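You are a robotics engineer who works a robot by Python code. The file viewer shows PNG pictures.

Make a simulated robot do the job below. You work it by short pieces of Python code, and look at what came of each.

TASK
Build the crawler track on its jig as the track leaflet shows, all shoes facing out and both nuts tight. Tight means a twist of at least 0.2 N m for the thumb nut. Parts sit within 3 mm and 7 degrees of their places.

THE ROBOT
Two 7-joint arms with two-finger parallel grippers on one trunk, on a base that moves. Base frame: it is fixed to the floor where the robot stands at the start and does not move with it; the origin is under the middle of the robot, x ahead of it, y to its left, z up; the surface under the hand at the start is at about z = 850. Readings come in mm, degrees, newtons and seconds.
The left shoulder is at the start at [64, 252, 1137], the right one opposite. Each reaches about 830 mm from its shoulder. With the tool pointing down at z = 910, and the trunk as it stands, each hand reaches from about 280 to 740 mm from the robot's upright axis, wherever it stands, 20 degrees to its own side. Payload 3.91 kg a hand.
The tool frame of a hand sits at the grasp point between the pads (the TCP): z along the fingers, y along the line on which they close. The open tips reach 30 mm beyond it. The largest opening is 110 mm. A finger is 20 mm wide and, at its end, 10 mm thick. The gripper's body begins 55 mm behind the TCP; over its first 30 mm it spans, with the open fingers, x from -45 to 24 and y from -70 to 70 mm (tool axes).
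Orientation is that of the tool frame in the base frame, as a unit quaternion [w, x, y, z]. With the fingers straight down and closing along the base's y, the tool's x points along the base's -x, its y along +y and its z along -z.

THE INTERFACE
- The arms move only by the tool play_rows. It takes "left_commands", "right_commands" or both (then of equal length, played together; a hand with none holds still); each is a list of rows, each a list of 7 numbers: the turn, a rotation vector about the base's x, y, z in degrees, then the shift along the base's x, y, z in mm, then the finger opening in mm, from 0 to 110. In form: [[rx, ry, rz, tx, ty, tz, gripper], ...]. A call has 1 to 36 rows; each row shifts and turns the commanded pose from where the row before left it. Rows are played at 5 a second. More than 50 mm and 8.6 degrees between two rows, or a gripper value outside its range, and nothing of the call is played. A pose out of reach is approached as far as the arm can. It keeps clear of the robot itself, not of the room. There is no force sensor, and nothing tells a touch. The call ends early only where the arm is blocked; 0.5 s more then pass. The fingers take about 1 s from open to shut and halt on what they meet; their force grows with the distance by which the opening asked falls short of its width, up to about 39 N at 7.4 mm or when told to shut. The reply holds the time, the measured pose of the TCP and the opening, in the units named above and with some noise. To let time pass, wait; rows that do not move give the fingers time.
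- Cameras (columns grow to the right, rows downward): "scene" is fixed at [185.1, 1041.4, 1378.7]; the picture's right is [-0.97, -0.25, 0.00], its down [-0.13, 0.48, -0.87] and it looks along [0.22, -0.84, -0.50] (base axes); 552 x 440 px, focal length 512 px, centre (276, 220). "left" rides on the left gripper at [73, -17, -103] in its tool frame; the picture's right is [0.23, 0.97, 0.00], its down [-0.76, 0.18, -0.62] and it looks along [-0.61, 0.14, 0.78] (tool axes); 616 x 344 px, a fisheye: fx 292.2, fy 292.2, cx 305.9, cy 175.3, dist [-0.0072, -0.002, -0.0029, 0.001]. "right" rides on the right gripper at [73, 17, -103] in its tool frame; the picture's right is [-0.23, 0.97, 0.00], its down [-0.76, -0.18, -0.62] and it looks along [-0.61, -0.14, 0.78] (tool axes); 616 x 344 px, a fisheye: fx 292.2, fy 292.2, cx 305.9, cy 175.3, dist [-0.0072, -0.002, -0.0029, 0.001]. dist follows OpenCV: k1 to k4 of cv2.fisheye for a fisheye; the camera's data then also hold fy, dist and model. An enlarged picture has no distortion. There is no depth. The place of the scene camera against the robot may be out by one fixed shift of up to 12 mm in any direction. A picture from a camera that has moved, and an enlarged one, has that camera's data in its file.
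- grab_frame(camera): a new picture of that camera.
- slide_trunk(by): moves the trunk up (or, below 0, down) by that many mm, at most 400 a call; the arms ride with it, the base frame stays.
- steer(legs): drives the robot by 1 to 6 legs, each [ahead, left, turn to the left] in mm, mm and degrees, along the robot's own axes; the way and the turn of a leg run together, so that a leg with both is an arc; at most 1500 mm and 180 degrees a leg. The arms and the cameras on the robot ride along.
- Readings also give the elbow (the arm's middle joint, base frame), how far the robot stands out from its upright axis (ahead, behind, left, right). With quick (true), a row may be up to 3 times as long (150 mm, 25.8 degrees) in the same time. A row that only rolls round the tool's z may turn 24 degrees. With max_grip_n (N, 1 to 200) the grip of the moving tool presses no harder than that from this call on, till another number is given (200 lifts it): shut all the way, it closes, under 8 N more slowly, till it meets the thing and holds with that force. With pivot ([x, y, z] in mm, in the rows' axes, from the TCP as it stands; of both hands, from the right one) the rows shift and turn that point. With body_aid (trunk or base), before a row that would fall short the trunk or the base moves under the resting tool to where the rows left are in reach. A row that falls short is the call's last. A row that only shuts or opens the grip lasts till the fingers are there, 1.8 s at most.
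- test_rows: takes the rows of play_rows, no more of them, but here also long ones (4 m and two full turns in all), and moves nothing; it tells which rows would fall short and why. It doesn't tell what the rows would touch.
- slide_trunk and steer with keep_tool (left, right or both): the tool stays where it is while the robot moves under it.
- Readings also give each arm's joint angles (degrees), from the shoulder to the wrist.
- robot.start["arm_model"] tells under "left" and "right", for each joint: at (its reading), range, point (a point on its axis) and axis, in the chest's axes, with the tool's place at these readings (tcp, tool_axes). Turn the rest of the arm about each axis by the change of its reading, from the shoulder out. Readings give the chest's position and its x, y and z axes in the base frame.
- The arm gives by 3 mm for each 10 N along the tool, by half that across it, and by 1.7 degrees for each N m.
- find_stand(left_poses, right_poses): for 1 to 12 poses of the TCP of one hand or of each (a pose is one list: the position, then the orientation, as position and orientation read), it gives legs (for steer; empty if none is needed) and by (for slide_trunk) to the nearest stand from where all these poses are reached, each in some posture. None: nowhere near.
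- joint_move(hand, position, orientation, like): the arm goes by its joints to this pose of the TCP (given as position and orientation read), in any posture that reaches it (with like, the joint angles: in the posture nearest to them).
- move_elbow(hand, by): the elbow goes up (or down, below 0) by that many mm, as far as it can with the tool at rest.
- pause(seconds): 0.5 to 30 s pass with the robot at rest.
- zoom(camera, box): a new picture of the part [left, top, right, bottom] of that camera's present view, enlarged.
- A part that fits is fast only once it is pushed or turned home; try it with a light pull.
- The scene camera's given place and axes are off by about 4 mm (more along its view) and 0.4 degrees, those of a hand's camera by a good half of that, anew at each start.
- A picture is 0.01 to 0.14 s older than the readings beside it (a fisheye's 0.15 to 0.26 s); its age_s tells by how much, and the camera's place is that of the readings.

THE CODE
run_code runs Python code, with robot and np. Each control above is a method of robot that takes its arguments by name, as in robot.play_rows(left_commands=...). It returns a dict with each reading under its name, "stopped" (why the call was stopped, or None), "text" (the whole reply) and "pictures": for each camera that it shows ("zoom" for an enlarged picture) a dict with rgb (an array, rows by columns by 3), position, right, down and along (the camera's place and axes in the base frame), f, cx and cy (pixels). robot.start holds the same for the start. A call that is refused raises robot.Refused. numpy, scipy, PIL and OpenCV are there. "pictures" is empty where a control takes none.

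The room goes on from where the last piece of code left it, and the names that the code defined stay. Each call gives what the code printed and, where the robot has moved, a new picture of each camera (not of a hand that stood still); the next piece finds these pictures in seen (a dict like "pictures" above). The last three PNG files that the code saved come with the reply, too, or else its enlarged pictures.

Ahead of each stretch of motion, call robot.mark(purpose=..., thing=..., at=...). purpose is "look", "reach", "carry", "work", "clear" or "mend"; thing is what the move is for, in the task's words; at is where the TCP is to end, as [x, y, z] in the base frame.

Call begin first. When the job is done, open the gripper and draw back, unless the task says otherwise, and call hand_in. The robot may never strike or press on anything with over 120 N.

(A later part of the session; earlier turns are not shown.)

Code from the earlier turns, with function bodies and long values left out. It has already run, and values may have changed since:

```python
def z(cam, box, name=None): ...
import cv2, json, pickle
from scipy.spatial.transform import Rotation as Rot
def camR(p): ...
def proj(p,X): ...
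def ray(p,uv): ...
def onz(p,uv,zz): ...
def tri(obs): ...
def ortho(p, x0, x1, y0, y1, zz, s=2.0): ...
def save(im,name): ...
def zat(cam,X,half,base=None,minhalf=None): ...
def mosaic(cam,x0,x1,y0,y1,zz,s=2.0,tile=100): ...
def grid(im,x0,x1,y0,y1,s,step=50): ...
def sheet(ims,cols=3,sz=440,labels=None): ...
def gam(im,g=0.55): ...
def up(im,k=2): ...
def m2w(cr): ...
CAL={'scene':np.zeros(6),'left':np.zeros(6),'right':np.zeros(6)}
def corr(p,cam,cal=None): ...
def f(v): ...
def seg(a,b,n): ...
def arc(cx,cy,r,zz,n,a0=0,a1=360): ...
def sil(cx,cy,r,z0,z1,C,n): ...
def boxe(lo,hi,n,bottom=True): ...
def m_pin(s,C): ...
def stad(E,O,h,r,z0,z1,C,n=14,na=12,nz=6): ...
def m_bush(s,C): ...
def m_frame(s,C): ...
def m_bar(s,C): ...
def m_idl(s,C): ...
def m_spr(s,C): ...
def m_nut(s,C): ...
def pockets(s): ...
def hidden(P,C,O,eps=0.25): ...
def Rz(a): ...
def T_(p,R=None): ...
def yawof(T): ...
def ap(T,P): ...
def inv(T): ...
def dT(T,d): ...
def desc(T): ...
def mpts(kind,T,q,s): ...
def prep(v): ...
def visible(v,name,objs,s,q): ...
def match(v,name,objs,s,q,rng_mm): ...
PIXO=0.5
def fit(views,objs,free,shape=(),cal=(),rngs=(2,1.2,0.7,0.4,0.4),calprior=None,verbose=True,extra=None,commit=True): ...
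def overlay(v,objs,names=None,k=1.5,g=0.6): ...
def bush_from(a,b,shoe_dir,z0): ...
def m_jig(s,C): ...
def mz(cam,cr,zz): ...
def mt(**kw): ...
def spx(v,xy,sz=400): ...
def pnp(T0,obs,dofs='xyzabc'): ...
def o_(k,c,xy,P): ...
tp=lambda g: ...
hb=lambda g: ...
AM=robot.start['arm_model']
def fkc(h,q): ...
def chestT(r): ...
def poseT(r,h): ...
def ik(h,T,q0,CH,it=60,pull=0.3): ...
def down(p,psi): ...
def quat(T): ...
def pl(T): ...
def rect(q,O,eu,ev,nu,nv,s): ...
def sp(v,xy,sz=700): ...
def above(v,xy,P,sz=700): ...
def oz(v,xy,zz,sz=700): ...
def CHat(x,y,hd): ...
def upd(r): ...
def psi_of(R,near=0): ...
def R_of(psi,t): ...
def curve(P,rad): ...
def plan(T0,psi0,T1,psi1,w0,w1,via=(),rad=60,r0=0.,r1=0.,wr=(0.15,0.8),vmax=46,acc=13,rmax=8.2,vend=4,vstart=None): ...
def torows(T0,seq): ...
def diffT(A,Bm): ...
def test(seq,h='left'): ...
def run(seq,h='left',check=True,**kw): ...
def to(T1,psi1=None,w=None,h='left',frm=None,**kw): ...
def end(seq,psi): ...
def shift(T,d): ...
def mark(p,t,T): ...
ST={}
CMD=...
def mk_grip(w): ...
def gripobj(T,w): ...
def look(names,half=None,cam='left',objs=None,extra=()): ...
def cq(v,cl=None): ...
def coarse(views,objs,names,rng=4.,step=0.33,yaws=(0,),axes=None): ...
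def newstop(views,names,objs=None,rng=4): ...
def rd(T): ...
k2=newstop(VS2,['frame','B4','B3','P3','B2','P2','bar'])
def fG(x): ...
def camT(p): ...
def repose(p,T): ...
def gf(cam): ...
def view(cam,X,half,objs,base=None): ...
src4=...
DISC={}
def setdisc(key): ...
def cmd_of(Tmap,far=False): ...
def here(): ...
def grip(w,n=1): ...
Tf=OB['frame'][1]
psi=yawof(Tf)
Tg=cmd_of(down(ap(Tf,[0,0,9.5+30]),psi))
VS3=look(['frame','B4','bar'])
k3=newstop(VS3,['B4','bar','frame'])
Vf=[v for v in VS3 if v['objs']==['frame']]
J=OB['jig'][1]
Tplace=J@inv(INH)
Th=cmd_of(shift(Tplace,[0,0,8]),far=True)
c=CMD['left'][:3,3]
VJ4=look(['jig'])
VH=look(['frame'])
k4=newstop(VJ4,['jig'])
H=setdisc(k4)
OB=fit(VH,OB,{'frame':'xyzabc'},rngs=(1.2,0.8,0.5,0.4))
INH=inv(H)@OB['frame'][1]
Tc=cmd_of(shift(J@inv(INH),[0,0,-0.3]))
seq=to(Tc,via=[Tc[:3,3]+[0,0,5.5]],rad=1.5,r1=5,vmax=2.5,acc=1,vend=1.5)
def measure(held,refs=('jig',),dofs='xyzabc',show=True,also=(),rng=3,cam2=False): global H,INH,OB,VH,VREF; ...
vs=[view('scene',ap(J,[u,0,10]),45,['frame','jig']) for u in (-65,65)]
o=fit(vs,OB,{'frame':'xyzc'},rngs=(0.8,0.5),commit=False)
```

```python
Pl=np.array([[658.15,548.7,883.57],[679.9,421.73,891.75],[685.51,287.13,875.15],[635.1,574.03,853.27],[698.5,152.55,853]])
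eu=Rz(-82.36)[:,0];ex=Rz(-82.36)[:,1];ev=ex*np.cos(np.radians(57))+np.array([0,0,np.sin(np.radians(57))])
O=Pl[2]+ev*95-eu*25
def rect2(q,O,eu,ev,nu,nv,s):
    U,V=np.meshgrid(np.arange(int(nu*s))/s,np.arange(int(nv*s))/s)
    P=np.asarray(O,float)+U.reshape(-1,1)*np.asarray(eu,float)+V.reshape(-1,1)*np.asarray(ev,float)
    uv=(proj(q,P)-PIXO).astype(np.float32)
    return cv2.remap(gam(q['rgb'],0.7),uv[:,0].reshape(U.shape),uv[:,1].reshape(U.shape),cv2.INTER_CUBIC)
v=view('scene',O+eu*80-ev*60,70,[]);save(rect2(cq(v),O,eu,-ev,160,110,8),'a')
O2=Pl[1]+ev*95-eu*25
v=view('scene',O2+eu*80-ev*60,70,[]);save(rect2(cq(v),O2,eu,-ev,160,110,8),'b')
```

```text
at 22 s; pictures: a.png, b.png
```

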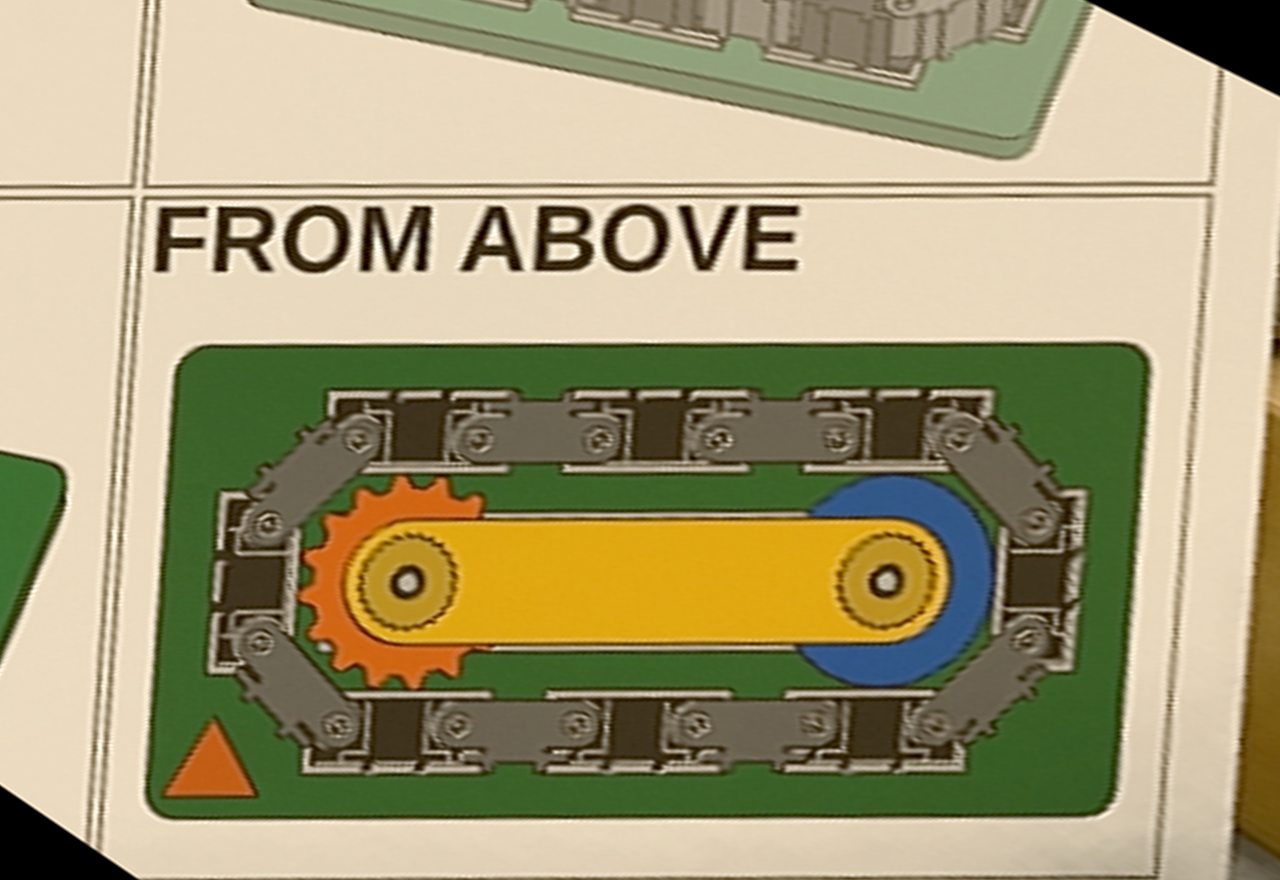

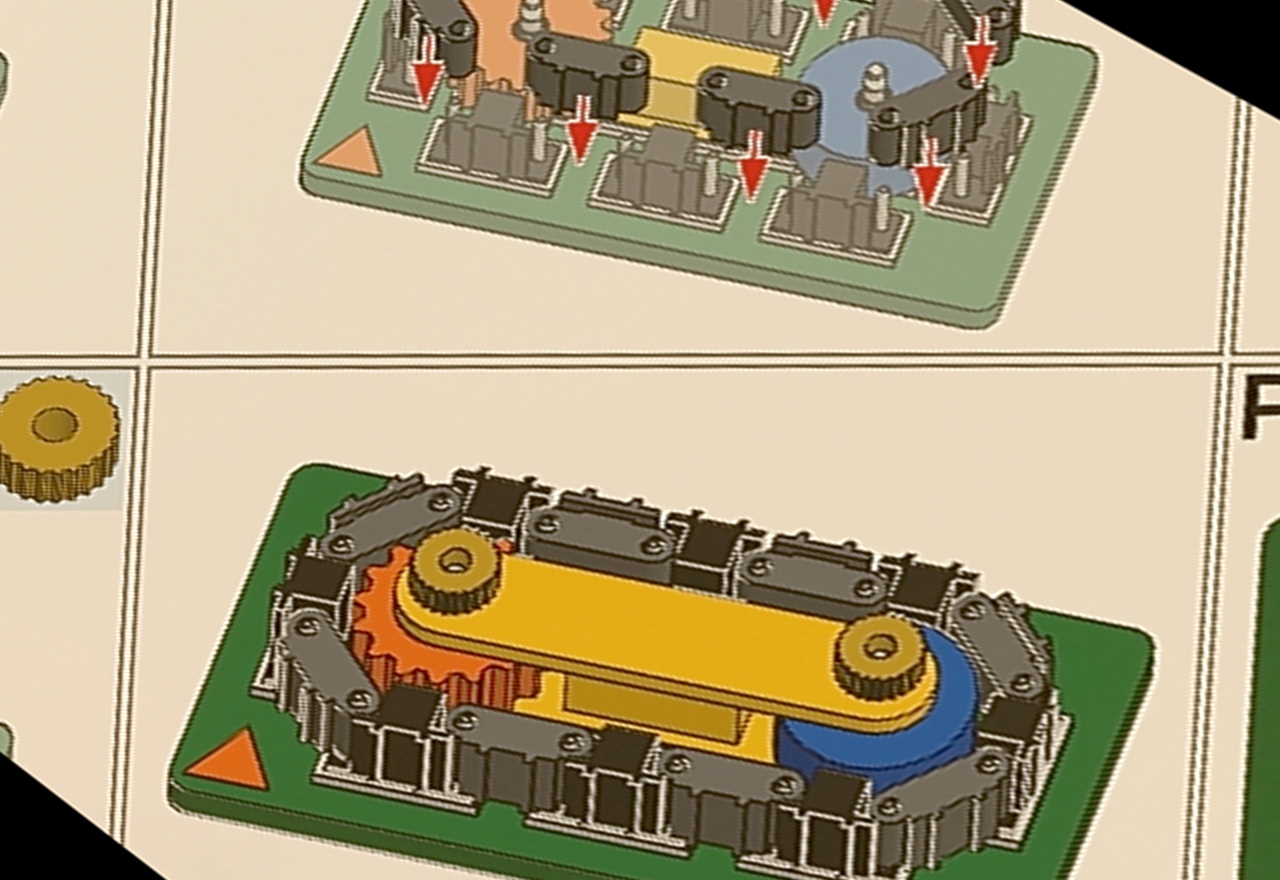

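```python
OB['frame']=('frame',shift(OB['frame'][1],[0,0,-0.1]))
DISC['avg']=np.array([-2.8,-0.7,-0.3,0,0,0])
def leave_to(Th,psi,wopen,w,zup=62,zin=45,thing='',Tg=None,nxt='',rad=55,via=(),wr=(0.25,0.75),r0=25,r1=20,**kw):
    """let go, rise, and flow on to the hover pose Th"""
    mark('clear',thing,shift(CMD['left'],[0,0,zup]))
    c=CMD['left'][:3,3];zt=max(c[2]+zup,Th[2,3]+zin)
    seq=to(Th,psi,w,frm=(CMD['left'],CMD['psi_left'],wopen),via=[[c[0],c[1],zt],*via,Th[:3,3]-Th[:3,2]*(zt-Th[2,3])],rad=rad,r0=r0,r1=r1,wr=wr,**kw)
    t=test(seq)
    if 'every row is in reach' not in t: raise RuntimeError(t)
    run(grip(wopen),check=False)
    mark('reach',nxt,Tg if Tg is not None else Th)
    return run(seq,check=False)
Ts=OB['spr'][1];psi=yawof(Ts)+11.25-90
Tg=cmd_of(down(ap(Ts,[0,0,6+30]),psi),far=True);Th=shift(Tg,[0,0,28])
r=leave_to(Th,psi,34,74,thing='track frame',nxt='sprocket',Tg=Tg)
measure(None,refs=('spr','P6','B6','idl','P8','B7'))
```

```text
Traceback (most recent call last):
  File "code44", line 16, in <module>
    r=leave_to(Th,psi,34,74,thing='track frame',nxt='sprocket',Tg=Tg)
  File "code44", line 10, in leave_to
    if 'every row is in reach' not in t: raise RuntimeError(t)
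                                         ^^^^^^^^^^^^^^^^^^^^^
RuntimeError: left hand would fall short: row 15, 16, 17 (row 15: joint 2 at its end (1 is at the shoulder); short by 44.0 mm and 1.0 degrees; another posture of the arm reaches the last pose; with body_aid the robot looks for a place from which the rows are in reach)
at 22 s; pictures: scene
```

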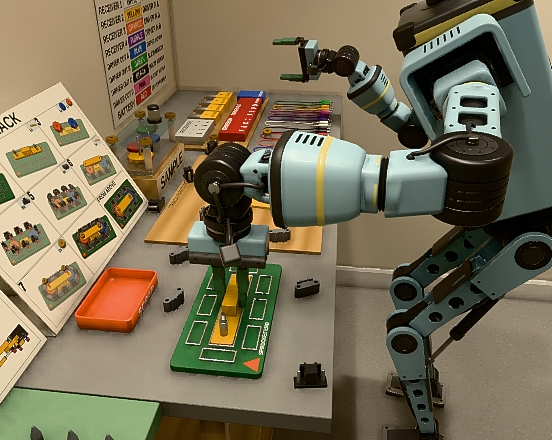

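```python
def sim(q0,Ts,CH,k=0.0,sub=4,pw=1,W=None,h='left',qref=None):
    q=np.array(q0,float);rg=np.array(AM[h]['range']);mid=rg.mean(1) if qref is None else np.array(qref,float);hw=(rg[:,1]-rg[:,0])/2;out=[]
    W=np.ones(7) if W is None else np.array(W,float)
    F0=CH@fkc(h,q)[0]
    for T in Ts:
        d=diffT(T,F0)
        for j in range(1,sub+1):
            Tt=inv(CH)@dT(F0,d*j/sub)
            for it in range(2):
                F,ax,pt=fkc(h,q);e=np.r_[(Tt[:3,3]-F[:3,3])/200,Rot.from_matrix(Tt[:3,:3]@F[:3,:3].T).as_rotvec()]
                Jm=np.vstack([np.cross(ax,F[:3,3]-pt).T/200,ax.T]);Jp=(Jm*W).T@np.linalg.inv((Jm*W)@Jm.T+1e-4*np.eye(6))
                u=(q-mid)/hw;g=-k*np.sign(u)*abs(u)**pw*(it==0)
                q=np.clip(q+np.degrees(Jp@e+(np.eye(7)-Jp@Jm)@g),rg[:,0],rg[:,1])
        F0=T;out.append(q.copy())
    return np.array(out)
A0=down([396.5,260.1,1193.6],0);A1=down([590.8,187.2,937],-82.3)
p1=[T for T,w in plan(A0,0,A1,-82.3,0,0,via=[A1[:3,3]+[0,0,70]],rad=90,r1=25)]
A2=down([594,188,900],-82.3);A3=down([401.5,457.5,912],-82.3)
p2=[T for T,w in plan(A2,-82.3,A3,-82.3,0,0,via=[A2[:3,3]+[0,0,70],A3[:3,3]+[0,0,58]],rad=45,acc=9,vmax=40,vend=3)]
print('obs',[-37.6,137.8,45.9,83.8,113.3,-67.8,-52.7],[-7,85,32,93,86,-88,-82])
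for k,pw in ((0,1),(0.02,1),(0.1,1),(0.02,5),(0.1,5)):
    print(k,pw,sim([24.2,121.1,24.5,106.5,126.2,-98.8,27],p1,ST['CH'],k,pw=pw)[-1].round(0),sim([-42,138,45,82,112,-64,-54],p2,ST['CH'],k,pw=pw)[-1].round(0))
def swivel(T,q0,CH,n=60,step=0.06):
    res=[]
    for sg in (1,-1):
        q=np.array(q0,float);prev=None;rg=np.array(AM['left']['range']);L=[]
        for i in range(n):
            F,ax,pt=fkc('left',q);Jm=np.vstack([np.cross(ax,F[:3,3]-pt).T/200,ax.T]);nv=np.linalg.svd(Jm)[2][-1]
            if prev is None: nv*=sg*np.sign(nv[2])
            elif nv@prev<0: nv=-nv
            prev=nv;q,e,m=ik('left',T,q+np.degrees(nv*step),CH,4,0)
            if e>0.5 or m.min()<0.5: break
            L.append((q.copy(),ap(CH,pt[3])))
        res=L[::-1]+res if sg==1 else res+L
    return res
for q,el in swivel(CMD['left'],ST['q'],ST['CH'])[::5]: print(q.round(0),el.round(0))
```

```text
obs [-37.6, 137.8, 45.9, 83.8, 113.3, -67.8, -52.7] [-7, 85, 32, 93, 86, -88, -82]
0 1 [-36. 139.  42.  83. 116. -66. -54.] [-10.  85.  35.  93.  86. -88. -82.]
0.02 1 [-36. 139.  42.  83. 116. -66. -54.] [  5.  82.  23.  93.  83. -91. -83.]
0.1 1 [-36. 139.  42.  83. 116. -66. -54.] [ 18.  76.  17.  93.  76. -99. -84.]
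0.02 5 [-37. 138.  45.  83. 114. -67. -54.] [-11.  86.  36.  93.  86. -88. -82.]
0.1 5 [-40. 136.  51.  83. 110. -70. -52.] [-10.  85.  35.  93.  86. -88. -82.]
[-65.  88.  84.  92.  90. -82. -83.] [  99.  428. 1134.]
[-53.  88.  72.  92.  90. -83. -83.] [  98.  428. 1132.]
[-40.  88.  60.  92.  89. -83. -83.] [  98.  428. 1129.]
[-28.  87.  48.  92.  89. -84. -83.] [  97.  428. 1125.]
[-15.  87.  37.  92.  88. -85. -83.] [  97.  427. 1119.]
[  0.  84.  24.  92.  85. -88. -83.] [  96.  427. 1111.]
[ 13.  80.  17.  92.  80. -93. -83.] [  96.  424. 1089.]
[  22.   72.   16.   92.   72. -102.  -86.] [ 100.  416. 1049.]
[  29.   64.   19.   92.   63. -110.  -89.] [ 112.  401. 1008.]
at 22 s; pictures: none, as the robot has not moved
```

```python
def trip(A,Bp,pa,pb,zt=965):
    return [T for T,w in plan(down(A,pa),pa,down(Bp,pb),pb,0,0,via=[[A[0],A[1],zt],[Bp[0],Bp[1],zt]],rad=55)]
rg=np.array(AM['left']['range'])
def report(q0,stops,k=0.01,pw=1):
    q=np.array(q0,float)
    for (na,A),(nb,Bp) in zip(stops[:-1],stops[1:]):
        Ts=trip(A,Bp,-80,-80);Q=sim(q,Ts,ST['CH'],k,pw=pw);q=Q[-1];m=np.minimum(Q-rg[:,0],rg[:,1]-Q)[:,:6]
        err=max(np.linalg.norm((ST['CH']@fkc('left',qq)[0])[:3,3]-T[:3,3]) for qq,T in zip(Q,Ts))
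        print('  ->',nb,q.round(0),'min margin',m.min().round(0),'j',m.min(0).argmin()+1,'err',err.round(1),'maxstep',abs(np.diff(Q,axis=0)).max().round(0))
jc=[401,457,903]
stops=[('j',jc),('spr',[372,-138,895]),('j-',[393,520,905]),('idl',[480,-30,895]),('j+',[410,393,905]),('P1',[255,566,888]),('jend',[388,559,900]),('P4',[660,26,895]),('j',jc),('P7',[662,-103,890]),('j',jc),('P8',[440,-250,890]),('j',jc),('B6',[372,27,900]),('j',jc)]
for q0 in ([22,72,16,92,72,-102,-86],[29,64,19,92,63,-110,-89]):
    print(q0);report(q0,stops[:2])
qB,e,m=ik('left',down([372,-138,895],-80),[115,20,-90,110,90,-80,0],ST['CH']);print(qB,e)
report(qB,stops[1:])
```

```text
[22, 72, 16, 92, 72, -102, -86]
  -> spr [  90.   16.  -74.  119.   70. -109.   16.] min margin 0.0 j 6 err 6.3 maxstep 12.0
[29, 64, 19, 92, 63, -110, -89]
  -> spr [  90.   16.  -74.  119.   70. -109.   16.] min margin 0.0 j 6 err 6.3 maxstep 11.0
[ 117.21   17.1  -100.27  119.23   85.42  -80.94   22.37] 2.062550642619246e-13
  -> j- [100.  92. -81.  80.  92. -82. -92.] min margin 9.0 j 4 err 0.0 maxstep 9.0
  -> idl [  95.   33.  -73.  109.   74. -100.   -8.] min margin 10.0 j 6 err 0.0 maxstep 8.0
  -> j+ [ 77.  91. -59. 103.  89. -82. -68.] min margin 8.0 j 6 err 0.0 maxstep 8.0
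  -> P1 [  76.  111.  -78.   87.  107.  -65. -106.] min margin 27.0 j 6 err 0.0 maxstep 7.0
  -> jend [  68.   89.  -49.   70.   93.  -82. -100.] min margin 27.0 j 6 err 0.0 maxstep 8.0
  -> P4 [  95.   17.  -54.   60.   57. -102.  -48.] min margin 2.0 j 6 err 0.0 maxstep 8.0
  -> j [ 54.  94. -39.  93.  93. -79. -80.] min margin 0.0 j 6 err 0.0 maxstep 9.0
  -> P7 [100.  -1. -58.  44.  55. -98. -43.] min margin 0.0 j 6 err 2.8 maxstep 12.0
  -> j [ 57.  94. -41.  93.  93. -79. -80.] min margin 0.0 j 6 err 2.4 maxstep 12.0
  -> P8 [  94.   -3.  -75.   88.   66. -104.    5.] min margin 0.0 j 6 err 3.9 maxstep 9.0
  -> j [ 66.  93. -50.  93.  92. -80. -80.] min margin 0.0 j 6 err 0.5 maxstep 9.0
  -> B6 [  78.   44.  -58.  135.   72. -111.   -0.] min margin 0.0 j 6 err 2.1 maxstep 9.0
  -> j [ 61.  93. -45.  93.  92. -79. -80.] min margin 0.0 j 6 err 0.0 maxstep 9.0
at 22 s; pictures: none, as the robot has not moved
```

```python
mark('clear','track frame',shift(CMD['left'],[0,0,60]))
run(grip(34),check=False)
r=robot.move_elbow(hand='left',by=-85);upd(r);print(ST['q'],r['left_elbow'],diffT(ST['left'],CMD['left']))
c=CMD['left'][:3,3];zt=c[2]+60
seq=to(Th,psi,74,via=[[c[0],c[1],zt],[*Th[:2,3],zt]],rad=55,r0=25,r1=20,wr=(0.25,0.75))
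print(test(seq))
```

```text
t=22.6 n=1 meas-cmd [-1.03, -0.51, -1.75, 0.09, -0.08, 0.16] w 34.5 psi -82 q [-7, 85, 30, 93, 86, -87, -82]
[  22.6   70.6   17.5   92.8   71.1 -103.1  -85.5] [101.5, 413.3, 1030.9] [-1.23 -0.51 -1.55  0.09 -0.08  0.16]
left hand would fall short: row 15, 16, 17 (row 15: joint 2 at its end (1 is at the shoulder); short by 40.0 mm and 0.0 degrees; another posture of the arm reaches the last pose; with body_aid the robot looks for a place from which the rows are in reach)
at 24 s; pictures: scene, left
```

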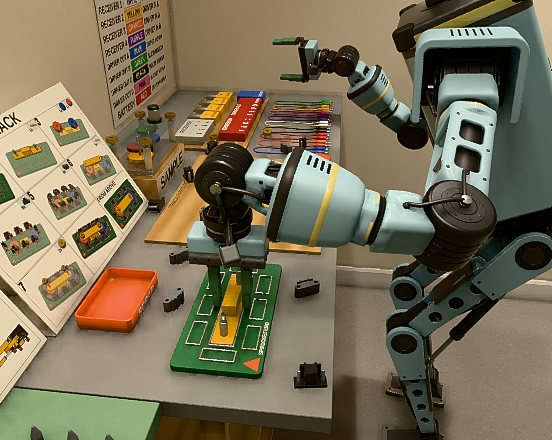

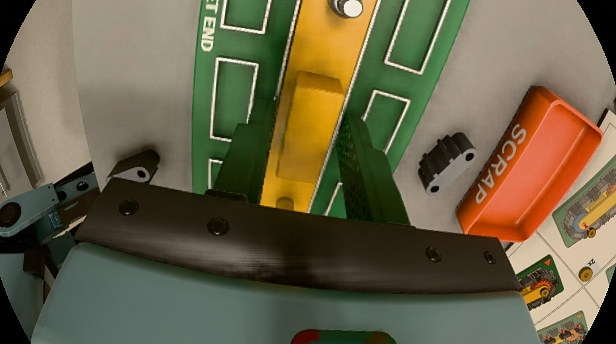

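```python
def tt(P,ps=-80,zt=960,via=()):
    s_=to(down(P,ps),ps,74,via=[[c[0],c[1],zt],*via,[P[0],P[1],zt]],rad=55,r0=25,r1=20);print(P,zt,len(s_),test(s_)[:150])
for P in ([480,-30,920],[660,26,920],[372,-60,920],[440,-250,920],[372,27,920]): tt(P)
tt([372,-138,925],zt=945)
tt([372,-138,925],zt=945,via=[[560,300,945],[560,0,945]])
tt([372,-138,925],zt=945,via=[[350,200,945]])
tt([372,-138,925],zt=1020)
tt([372,-138,925],ps=-170)
tt([372,-138,925],ps=40)
```

```text
[480, -30, 920] 960 16 every row is in reach
[660, 26, 920] 960 16 every row is in reach
[372, -60, 920] 960 16 left hand would fall short: row 15 (row 15: joint 2 at its end (1 is at the shoulder); short by 11.0 mm and 0.0 degrees; another posture of the arm re
[440, -250, 920] 960 20 left hand would fall short: row 14, 15, 16, 17, 18, 19 (row 14: joint 1, 2 at its end (1 is at the shoulder); short by 21.0 mm and 0.0 degrees; anothe
[372, 27, 920] 960 14 every row is in reach
[372, -138, 925] 945 17 left hand would fall short: row 14, 15, 16 (row 14: joint 1, 2 at its end (1 is at the shoulder); short by 24.0 mm and 0.0 degrees; another posture of
[372, -138, 925] 945 20 every row is in reach
[372, -138, 925] 945 17 left hand would fall short: row 14, 15, 16, 17 (row 14: joint 1, 2 at its end (1 is at the shoulder); short by 25.0 mm and 0.0 degrees; another postur
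[372, -138, 925] 1020 20 left hand would fall short: row 16, 17, 18 (row 16: joint 2 at its end (1 is at the shoulder); short by 45.0 mm and 0.0 degrees; another posture of th
[372, -138, 925] 960 18 left hand would fall short: row 15, 16, 17 (row 15: joint 2 at its end (1 is at the shoulder); short by 39.0 mm and 5.0 degrees; another posture of th
[372, -138, 925] 960 21 left hand would fall short: row 18, 19, 20 (row 18: joint 2 at its end (1 is at the shoulder); short by 39.0 mm and 6.0 degrees; another posture of th
at 24 s; pictures: scene
```

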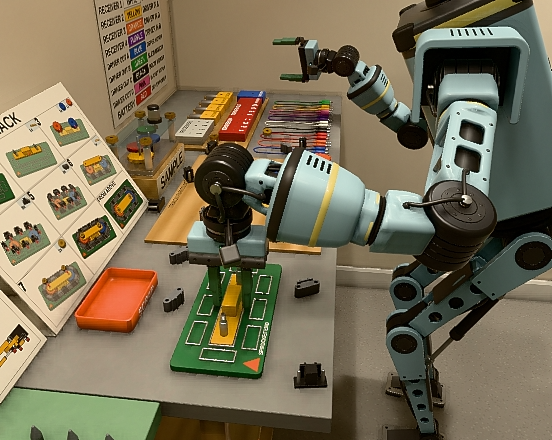

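```python
ok={}
for xb,y1,y2 in ((450,350,0),(480,330,30),(500,330,50),(520,320,60),(550,300,60)):
    s_=to(Th,psi,74,via=[[c[0],c[1],948],[xb,y1,948],[xb,y2,948],[*Th[:2,3],948]],rad=[25,120,120,40],r0=25,r1=15,wr=(0.25,0.75));ok[xb]=(s_,test(s_));print(xb,len(s_),ok[xb][1][:100])
```

```text
450 18 every row is in reach
480 18 every row is in reach
500 19 every row is in reach
520 19 left hand would fall short: row 15, 16, 17, 18 (row 15: joint 2 at its end (1 is at the shoulder); s
550 20 left hand would fall short: row 16, 17, 18, 19 (row 16: joint 1, 2 at its end (1 is at the shoulder)
at 24 s; pictures: scene
```

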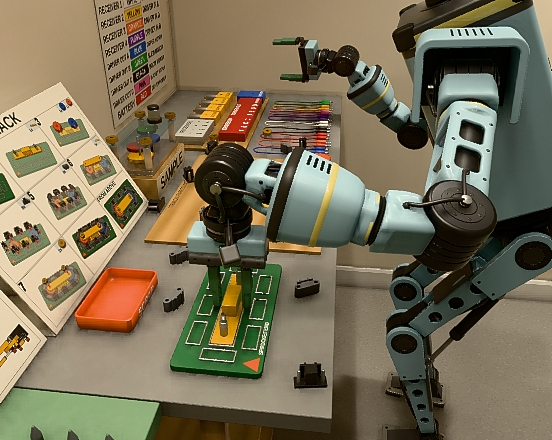

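```python
mark('reach','sprocket',Tg)
r=run(ok[480][0],check=False);print(r['left_elbow'],r['chest position'])
measure(None,refs=('spr','P6','B6','idl'))
```

```text
t=28.4 n=18 meas-cmd [-1.59, -1.89, 0.15, 0.32, 0.05, 0.11] w 74.1 psi -73 q [105, 17, -83, 120, 82, -99, 28]
[402.1, 166.9, 1072.6] [64.9, -155.6, 1146.3]
@28.4 offset [-0.67, 0.43, 2.0, -0.0, -0.0, 0.06] {'spr': ['l 118/120 0.06'], 'P6': ['l 147/157 0.07'], 'idl': ['l 120/145 0.10']}
disc [-2.26, -1.45, 2.14, 0.32, 0.04, 0.17]
at 28 s; pictures: scene, left, a.png
```

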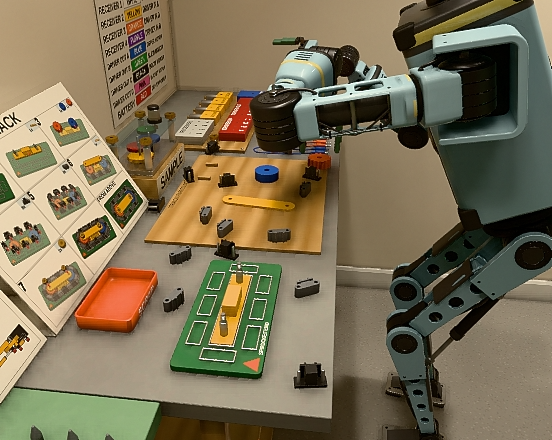

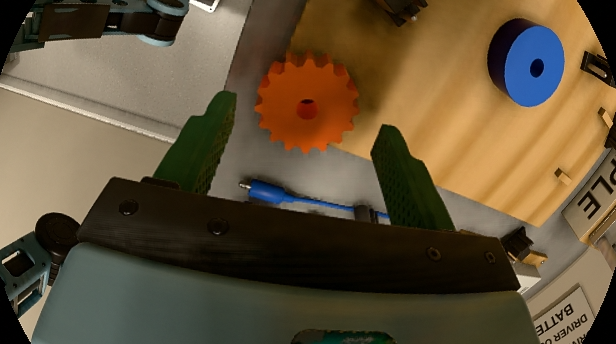

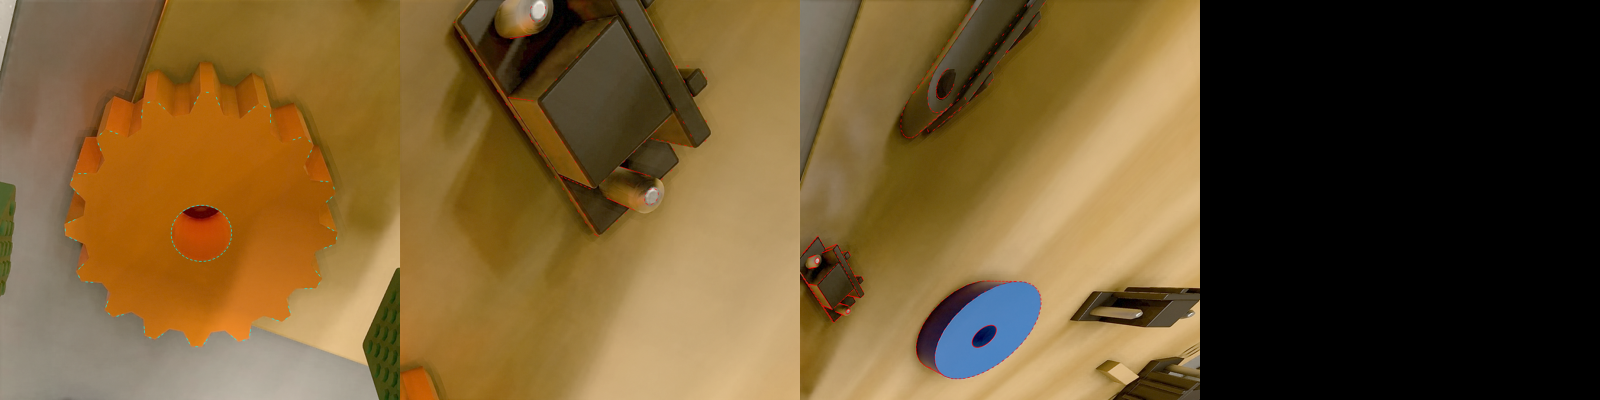

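```python
def cmd_of(Tmap,far=False,rot=0.4):
    d=DISC['avg'].copy() if far else DISC['d']*np.array([1,1,1,rot,rot,rot])
    return dT(Tmap,-d)
def descend_grip(Tmap,name,force,vmax=14):
    global INH
    Tg=cmd_of(Tmap);dist=np.linalg.norm(Tg[:3,3]-CMD['left'][:3,3])
    seq=to(Tg,via=[Tg[:3,3]-Tg[:3,2]*dist*0.7],rad=4,r1=dist*0.55,vmax=vmax,acc=5,vend=3)+[(Tg,0.)]
    r=run(seq,max_grip_n=force);INH=inv(Tmap)@OB[name][1];return r
Ts=OB['spr'][1]
r=descend_grip(down(ap(Ts,[0,0,6+30]),psi),'spr',30)
measure('spr',refs=('P6','idl'))
```

```text
t=30.5 n=5 meas-cmd [-2.05, -1.24, -0.11, -0.1, -0.1, 0.34] w 55.4 psi -74 q [102, 18, -87, 120, 78, -95, 27]
@30.5 offset [-0.9, 0.35, 0.38, -0.0, 0.01, -0.02] {'P6': ['l 170/188 0.06'], 'idl': ['l 138/145 0.06']}
disc [-2.96, -0.89, 0.27, -0.1, -0.09, 0.32]
spr p=[ 369.55 -138.23  858.94] yaw=5.41 up=[-0.001, -0.001, 1.0] tilt=0.09 | l 108/108 0.04
in jig p=[ 585.83 -108.6    -4.51] yaw=87.76 up=[0.001, -0.001, 1.0] tilt=0.09
in hand p=[-0.76 -0.03 34.45] yaw=101.41 up=[-0.005, -0.001, -1.0] tilt=179.68
at 31 s; pictures: scene, left, a.png
```

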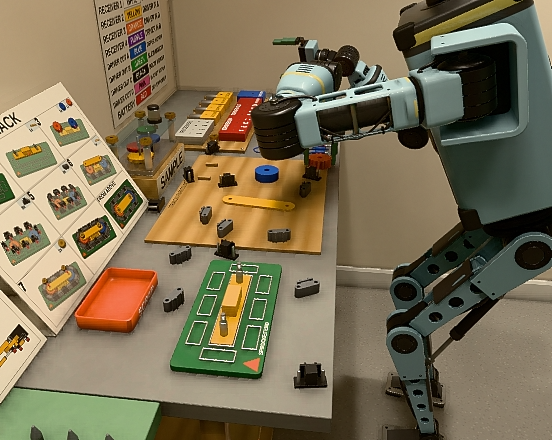

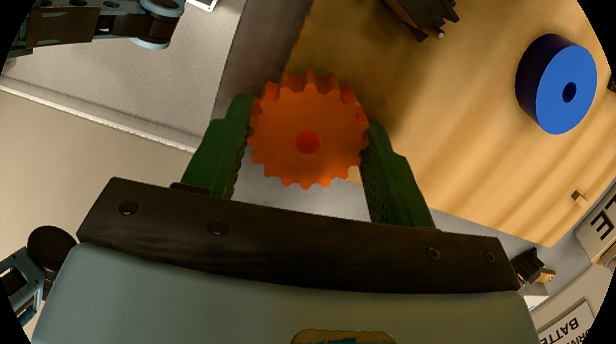

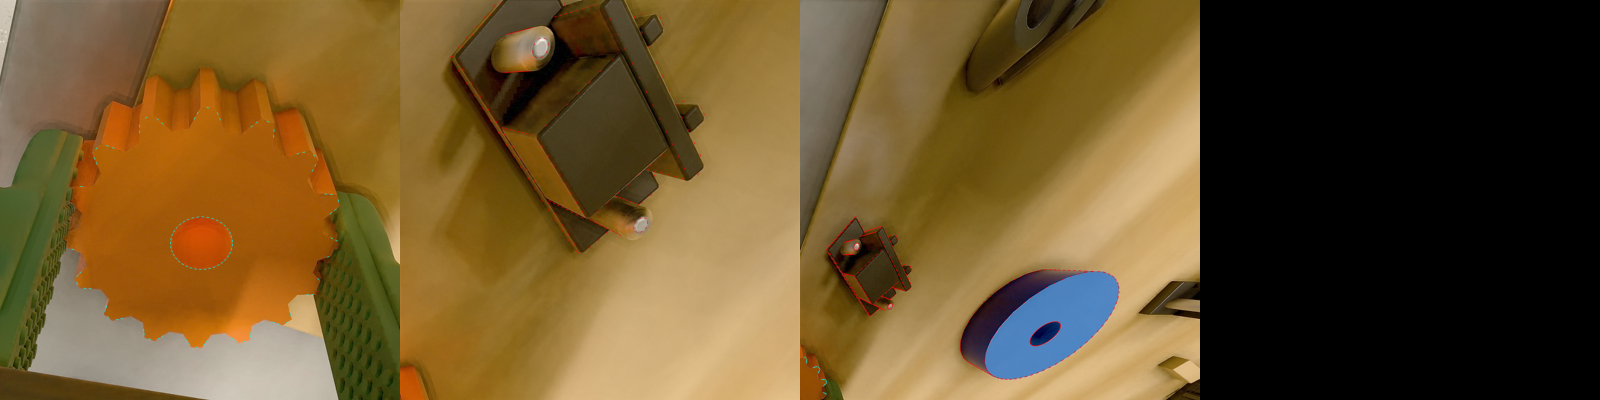

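```python
def carry_to(Tpart,dz,thing,psi1,zt=None,via=(),rad=45,r0=25,r1=22,**kw):
    Tp=Tpart@inv(INH);Th=cmd_of(shift(Tp,[0,0,dz]),far=True);c=CMD['left'][:3,3]
    zt=zt or max(Th[2,3]+22,c[2]+55)
    kw.setdefault('acc',11);kw.setdefault('vend',3)
    seq=to(Th,psi1,via=[[c[0],c[1],zt],*via,[Th[0,3],Th[1,3],zt]],rad=rad,r0=r0,r1=r1,**kw)
    t=test(seq)
    if 'every row is in reach' not in t: raise RuntimeError(t)
    mark('carry',thing,Tp);r=run(seq,check=False);DISC['d']=DISC['avg'].copy();return r
DISC['avg']=np.array([-2.7,-0.8,0.4,0,0,0])
Tf=OB['frame'][1]
Tsp=Tf@T_([-64,0,4.7],Rz(7.5+90-22.5))
print(psi_of((Tsp@inv(INH))[:3,:3],-74))
r=carry_to(Tsp,44,'sprocket',-85)
measure('spr',refs=('jig',),also=('frame',))
```

```text
(np.float64(-85.76246939598866), array([-0., -0.,  0.]))
t=35.0 n=20 meas-cmd [-1.93, -0.36, -1.3, -0.15, 0.08, 0.22] w 55.4 psi -86 q [96, 92, -70, 80, 91, -89, -98]
@35.0 offset [-1.09, 0.65, 0.91, 0.0, -0.0, -0.02] {'jig': ['l 76/86 0.05', 'l 54/76 0.14', 'l 19/26 0.10', 'l 8/14 0.19']}
disc [-3.01, 0.3, -0.39, -0.15, 0.08, 0.2]
spr p=[390.37 521.57 911.57] yaw=-6.96 up=[0.001, 0.003, 1.0] tilt=0.17 | l 107/108 0.05
in jig p=[-65.34  -0.24  48.12] yaw=75.40 up=[-0.003, 0.001, 1.0] tilt=0.17
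in hand p=[-0.74 -0.06 34.34] yaw=101.40 up=[-0.004, -0.001, -1.0] tilt=179.76
at 35 s; pictures: scene, left, a.png
```

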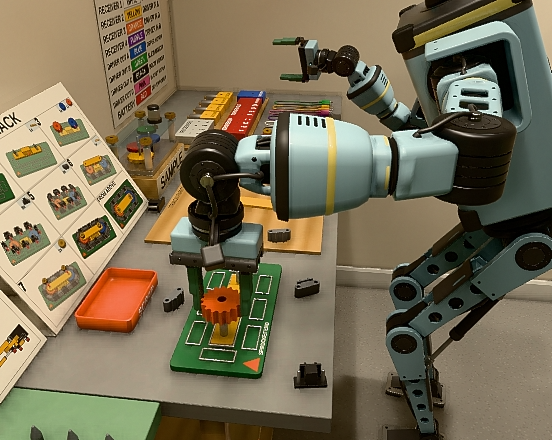

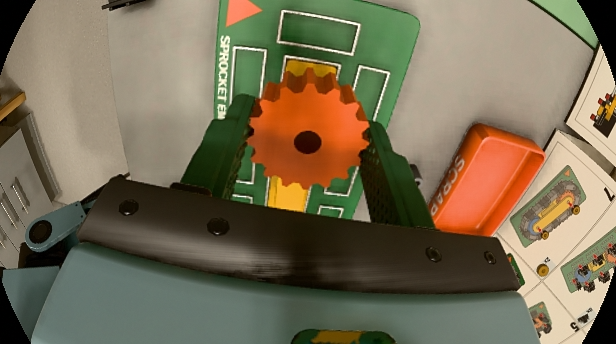

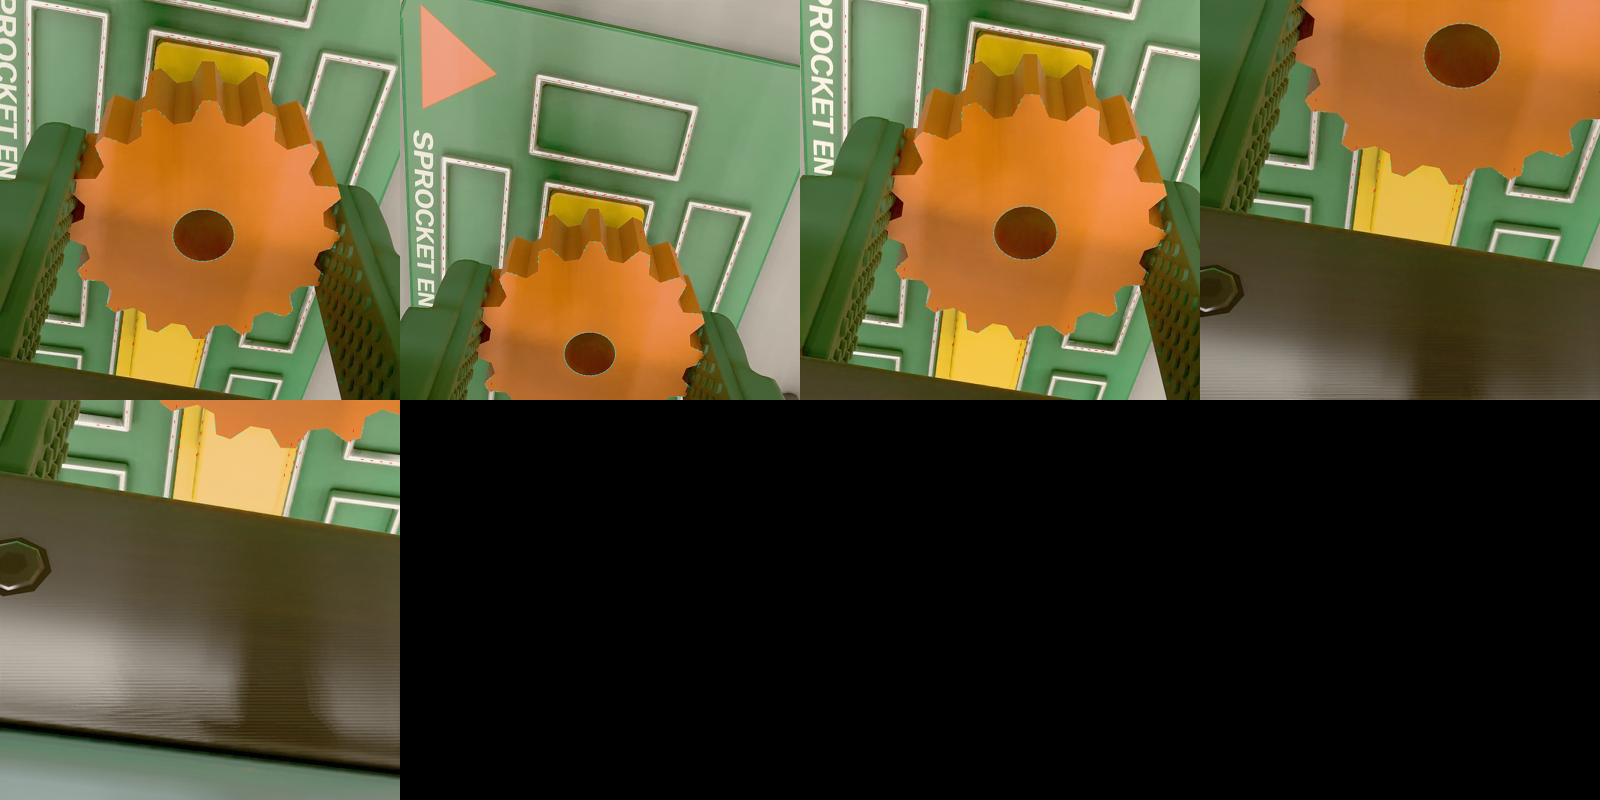

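```python
def lower(Tpart,dz,vmax=6,first=None,acc=2,vend=1.5,rot=0.4,extra=None):
    Tc=cmd_of(shift(Tpart@inv(INH),[0,0,dz]),rot=rot);dist=CMD['left'][2,3]-Tc[2,3]
    first=min(3,dist*0.35) if first is None else first
    seq=to(Tc,via=[Tc[:3,3]+[0,0,dist-first]],rad=first*0.4,r1=max(dist-first*1.2,0),vmax=vmax,acc=acc,vend=vend,vstart=2.5)
    return run(seq+(extra or []))
r=lower(Tsp,17.5,vmax=8,acc=3)
measure('spr',refs=('jig',),also=('frame',),show=False)
```

```text
t=36.3 n=5 meas-cmd [-1.48, -2.19, -1.28, -0.29, 0.26, 0.31] w 55.4 psi -86 q [93, 92, -72, 80, 92, -85, -98]
@36.3 offset [-1.33, 1.54, 2.24, 0.0, -0.0, -0.0] {'jig': ['l 80/92 0.08', 'l 41/66 0.15', 'l 19/27 0.07']}
disc [-2.81, -0.65, 0.96, -0.29, 0.26, 0.31]
spr p=[390.83 519.45 887.12] yaw=-6.95 up=[0.004, 0.003, 1.0] tilt=0.30 | l 107/108 0.04
in jig p=[-63.18  -0.07  23.67] yaw=75.41 up=[-0.003, 0.004, 1.0] tilt=0.30
in hand p=[-0.74 -0.07 34.33] yaw=101.41 up=[-0.004, -0.0, -1.0] tilt=179.79
at 36 s; pictures: scene, left, 474_zoom.png, 475_zoom.png, 477_zoom.png
```

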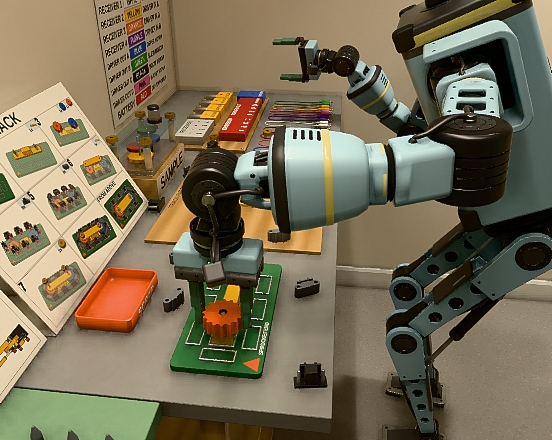

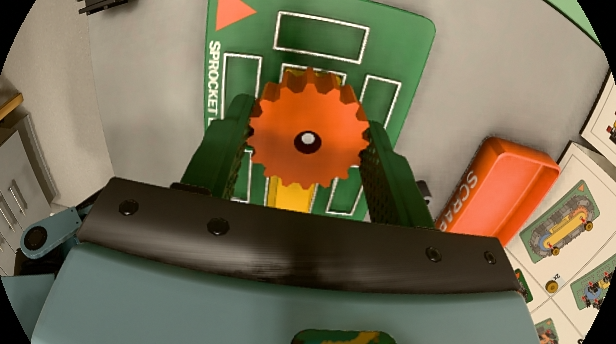

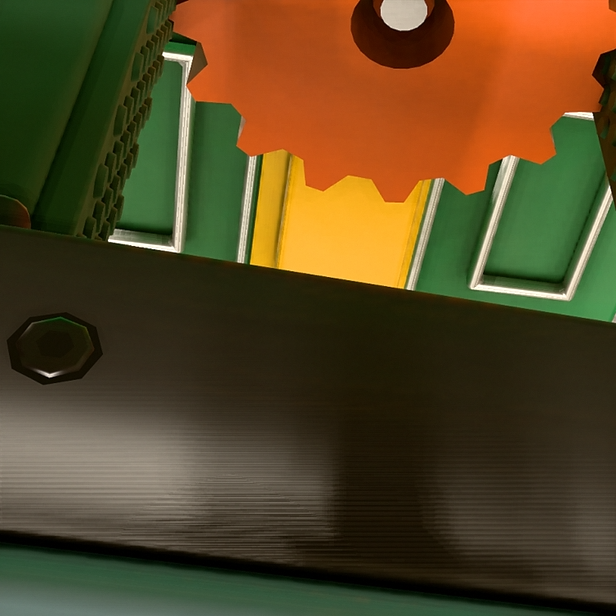

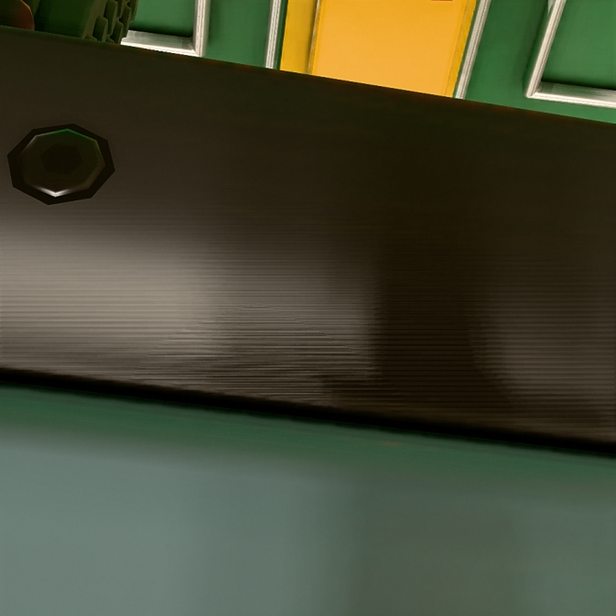

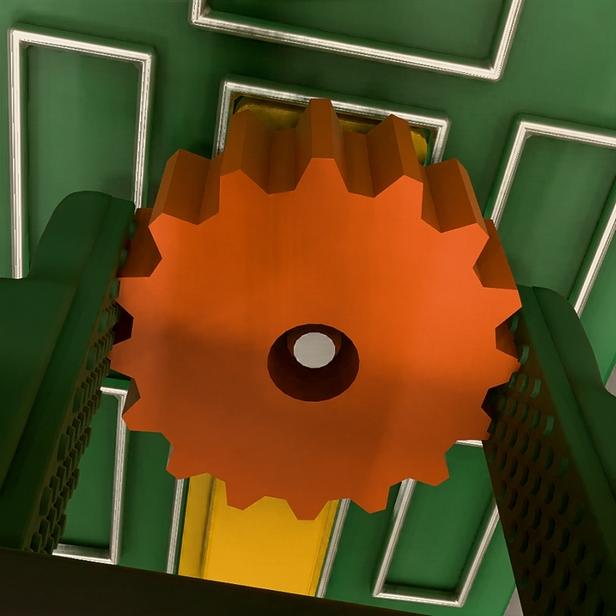

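```python
def settle(s=0.5):
    r=robot.pause(seconds=s);upd(r);return r
r=settle();print(r['t'],diffT(ST['left'],CMD['left']))
measure('spr',refs=('jig',),also=('frame',),show=True)
Vf=look(['frame'])
for v in Vf: v['stop']=VREF[0]['stop']
o=fit(Vf,OB,{'frame':'xyc'},rngs=(0.8,0.5),commit=False);print(desc(inv(OB['jig'][1])@o['frame'][1]))
```

```text
36.8 [-1.48 -2.09 -1.58 -0.29  0.26  0.31]
@36.8 offset [-1.29, 1.57, 1.71, 0.0, -0.0, -0.01] {'jig': ['l 79/89 0.05', 'l 44/64 0.13', 'l 19/24 0.10', 'l 3/5 0.22']}
disc [-2.78, -0.52, 0.13, -0.29, 0.25, 0.3]
spr p=[390.89 519.61 886.4 ] yaw=-6.95 up=[0.003, 0.004, 1.0] tilt=0.29 | l 105/108 0.04
in jig p=[-63.33   0.02  22.95] yaw=75.41 up=[-0.003, 0.004, 1.0] tilt=0.29
in hand p=[-0.72 -0.03 34.21] yaw=101.40 up=[-0.003, -0.001, -1.0] tilt=179.80
frame p=[399.38 456.94 863.49] yaw=-81.74 up=[-0.0, -0.001, 1.0] tilt=0.06 | l 31/40 0.13; l 18/19 0.07
p=[-0.09  0.1   0.04] yaw=0.62 up=[0.001, -0.001, 1.0] tilt=0.06
at 37 s; pictures: scene, a.png
```

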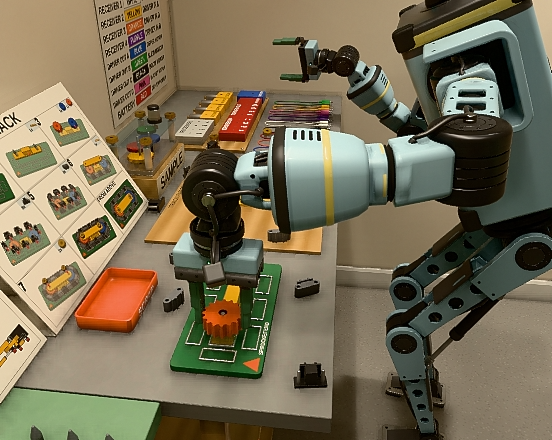

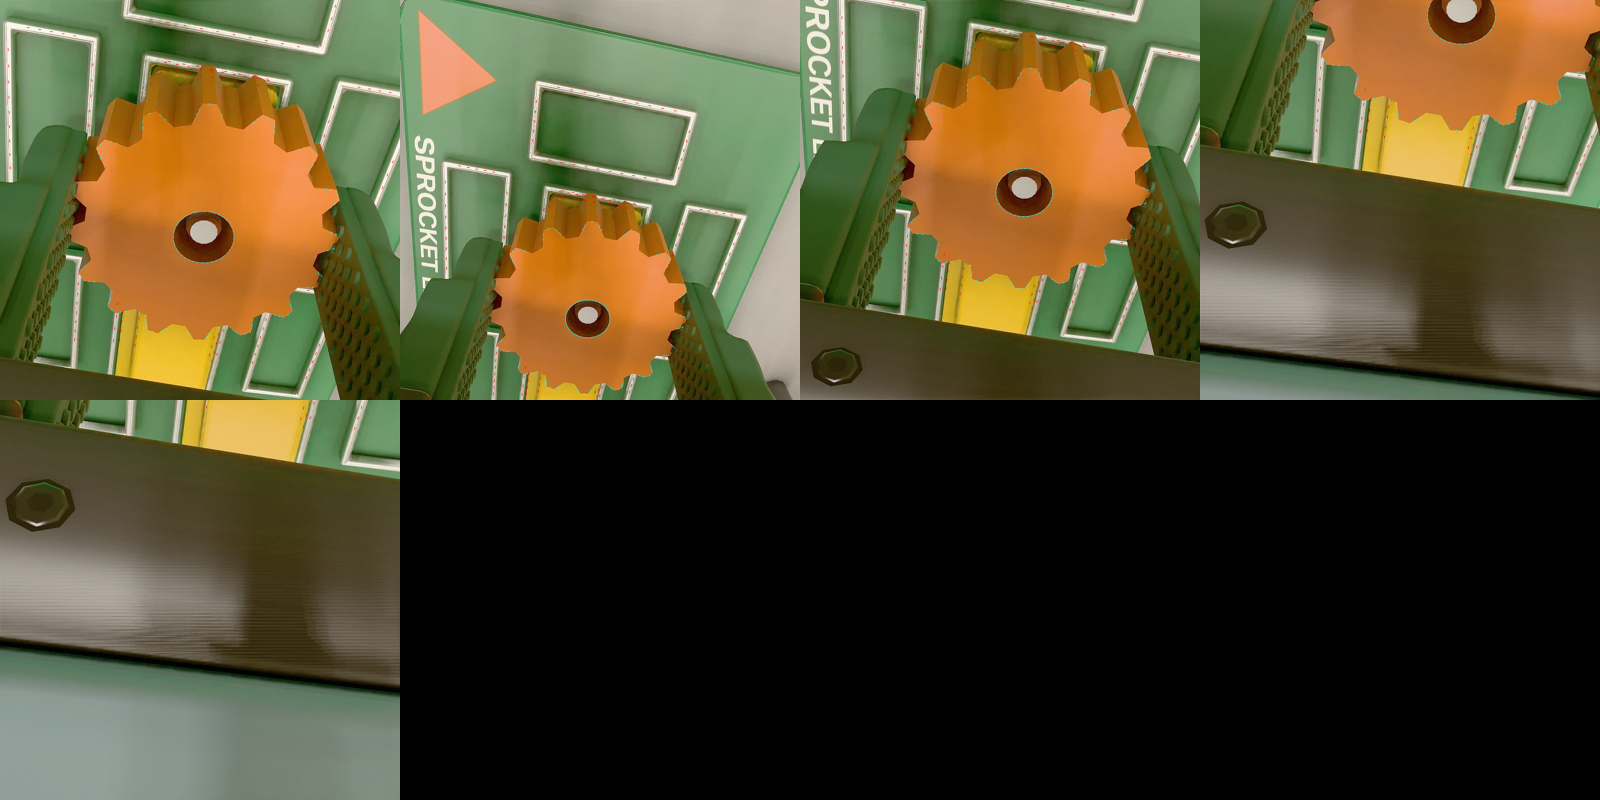

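```python
r=lower(Tsp,-0.2,vmax=7,acc=3,rot=0.5);settle()
measure('spr',refs=('jig',),also=('frame',),show=True)
```

```text
t=37.9 n=4 meas-cmd [-1.12, -0.16, -1.43, 0.0, -0.04, -0.03] w 55.4 psi -86 q [92, 92, -73, 80, 92, -82, -98]
@38.4 offset [-1.86, -0.5, 1.62, -0.0, -0.0, 0.0] {'jig': ['l 59/68 0.07', 'l 13/28 0.19', 'l 9/11 0.17']}
disc [-3.09, -0.66, 0.19, 0.0, -0.04, -0.02]
spr p=[390.5  520.56 868.18] yaw=-7.34 up=[-0.003, -0.005, 1.0] tilt=0.32 | l 91/92 0.03
in jig p=[-64.33  -0.25   4.73] yaw=75.01 up=[0.005, -0.003, 1.0] tilt=0.32
in hand p=[-0.64 -0.08 34.14] yaw=101.40 up=[-0.005, -0.0, -1.0] tilt=179.72
at 38 s; pictures: scene, left, a.png
```

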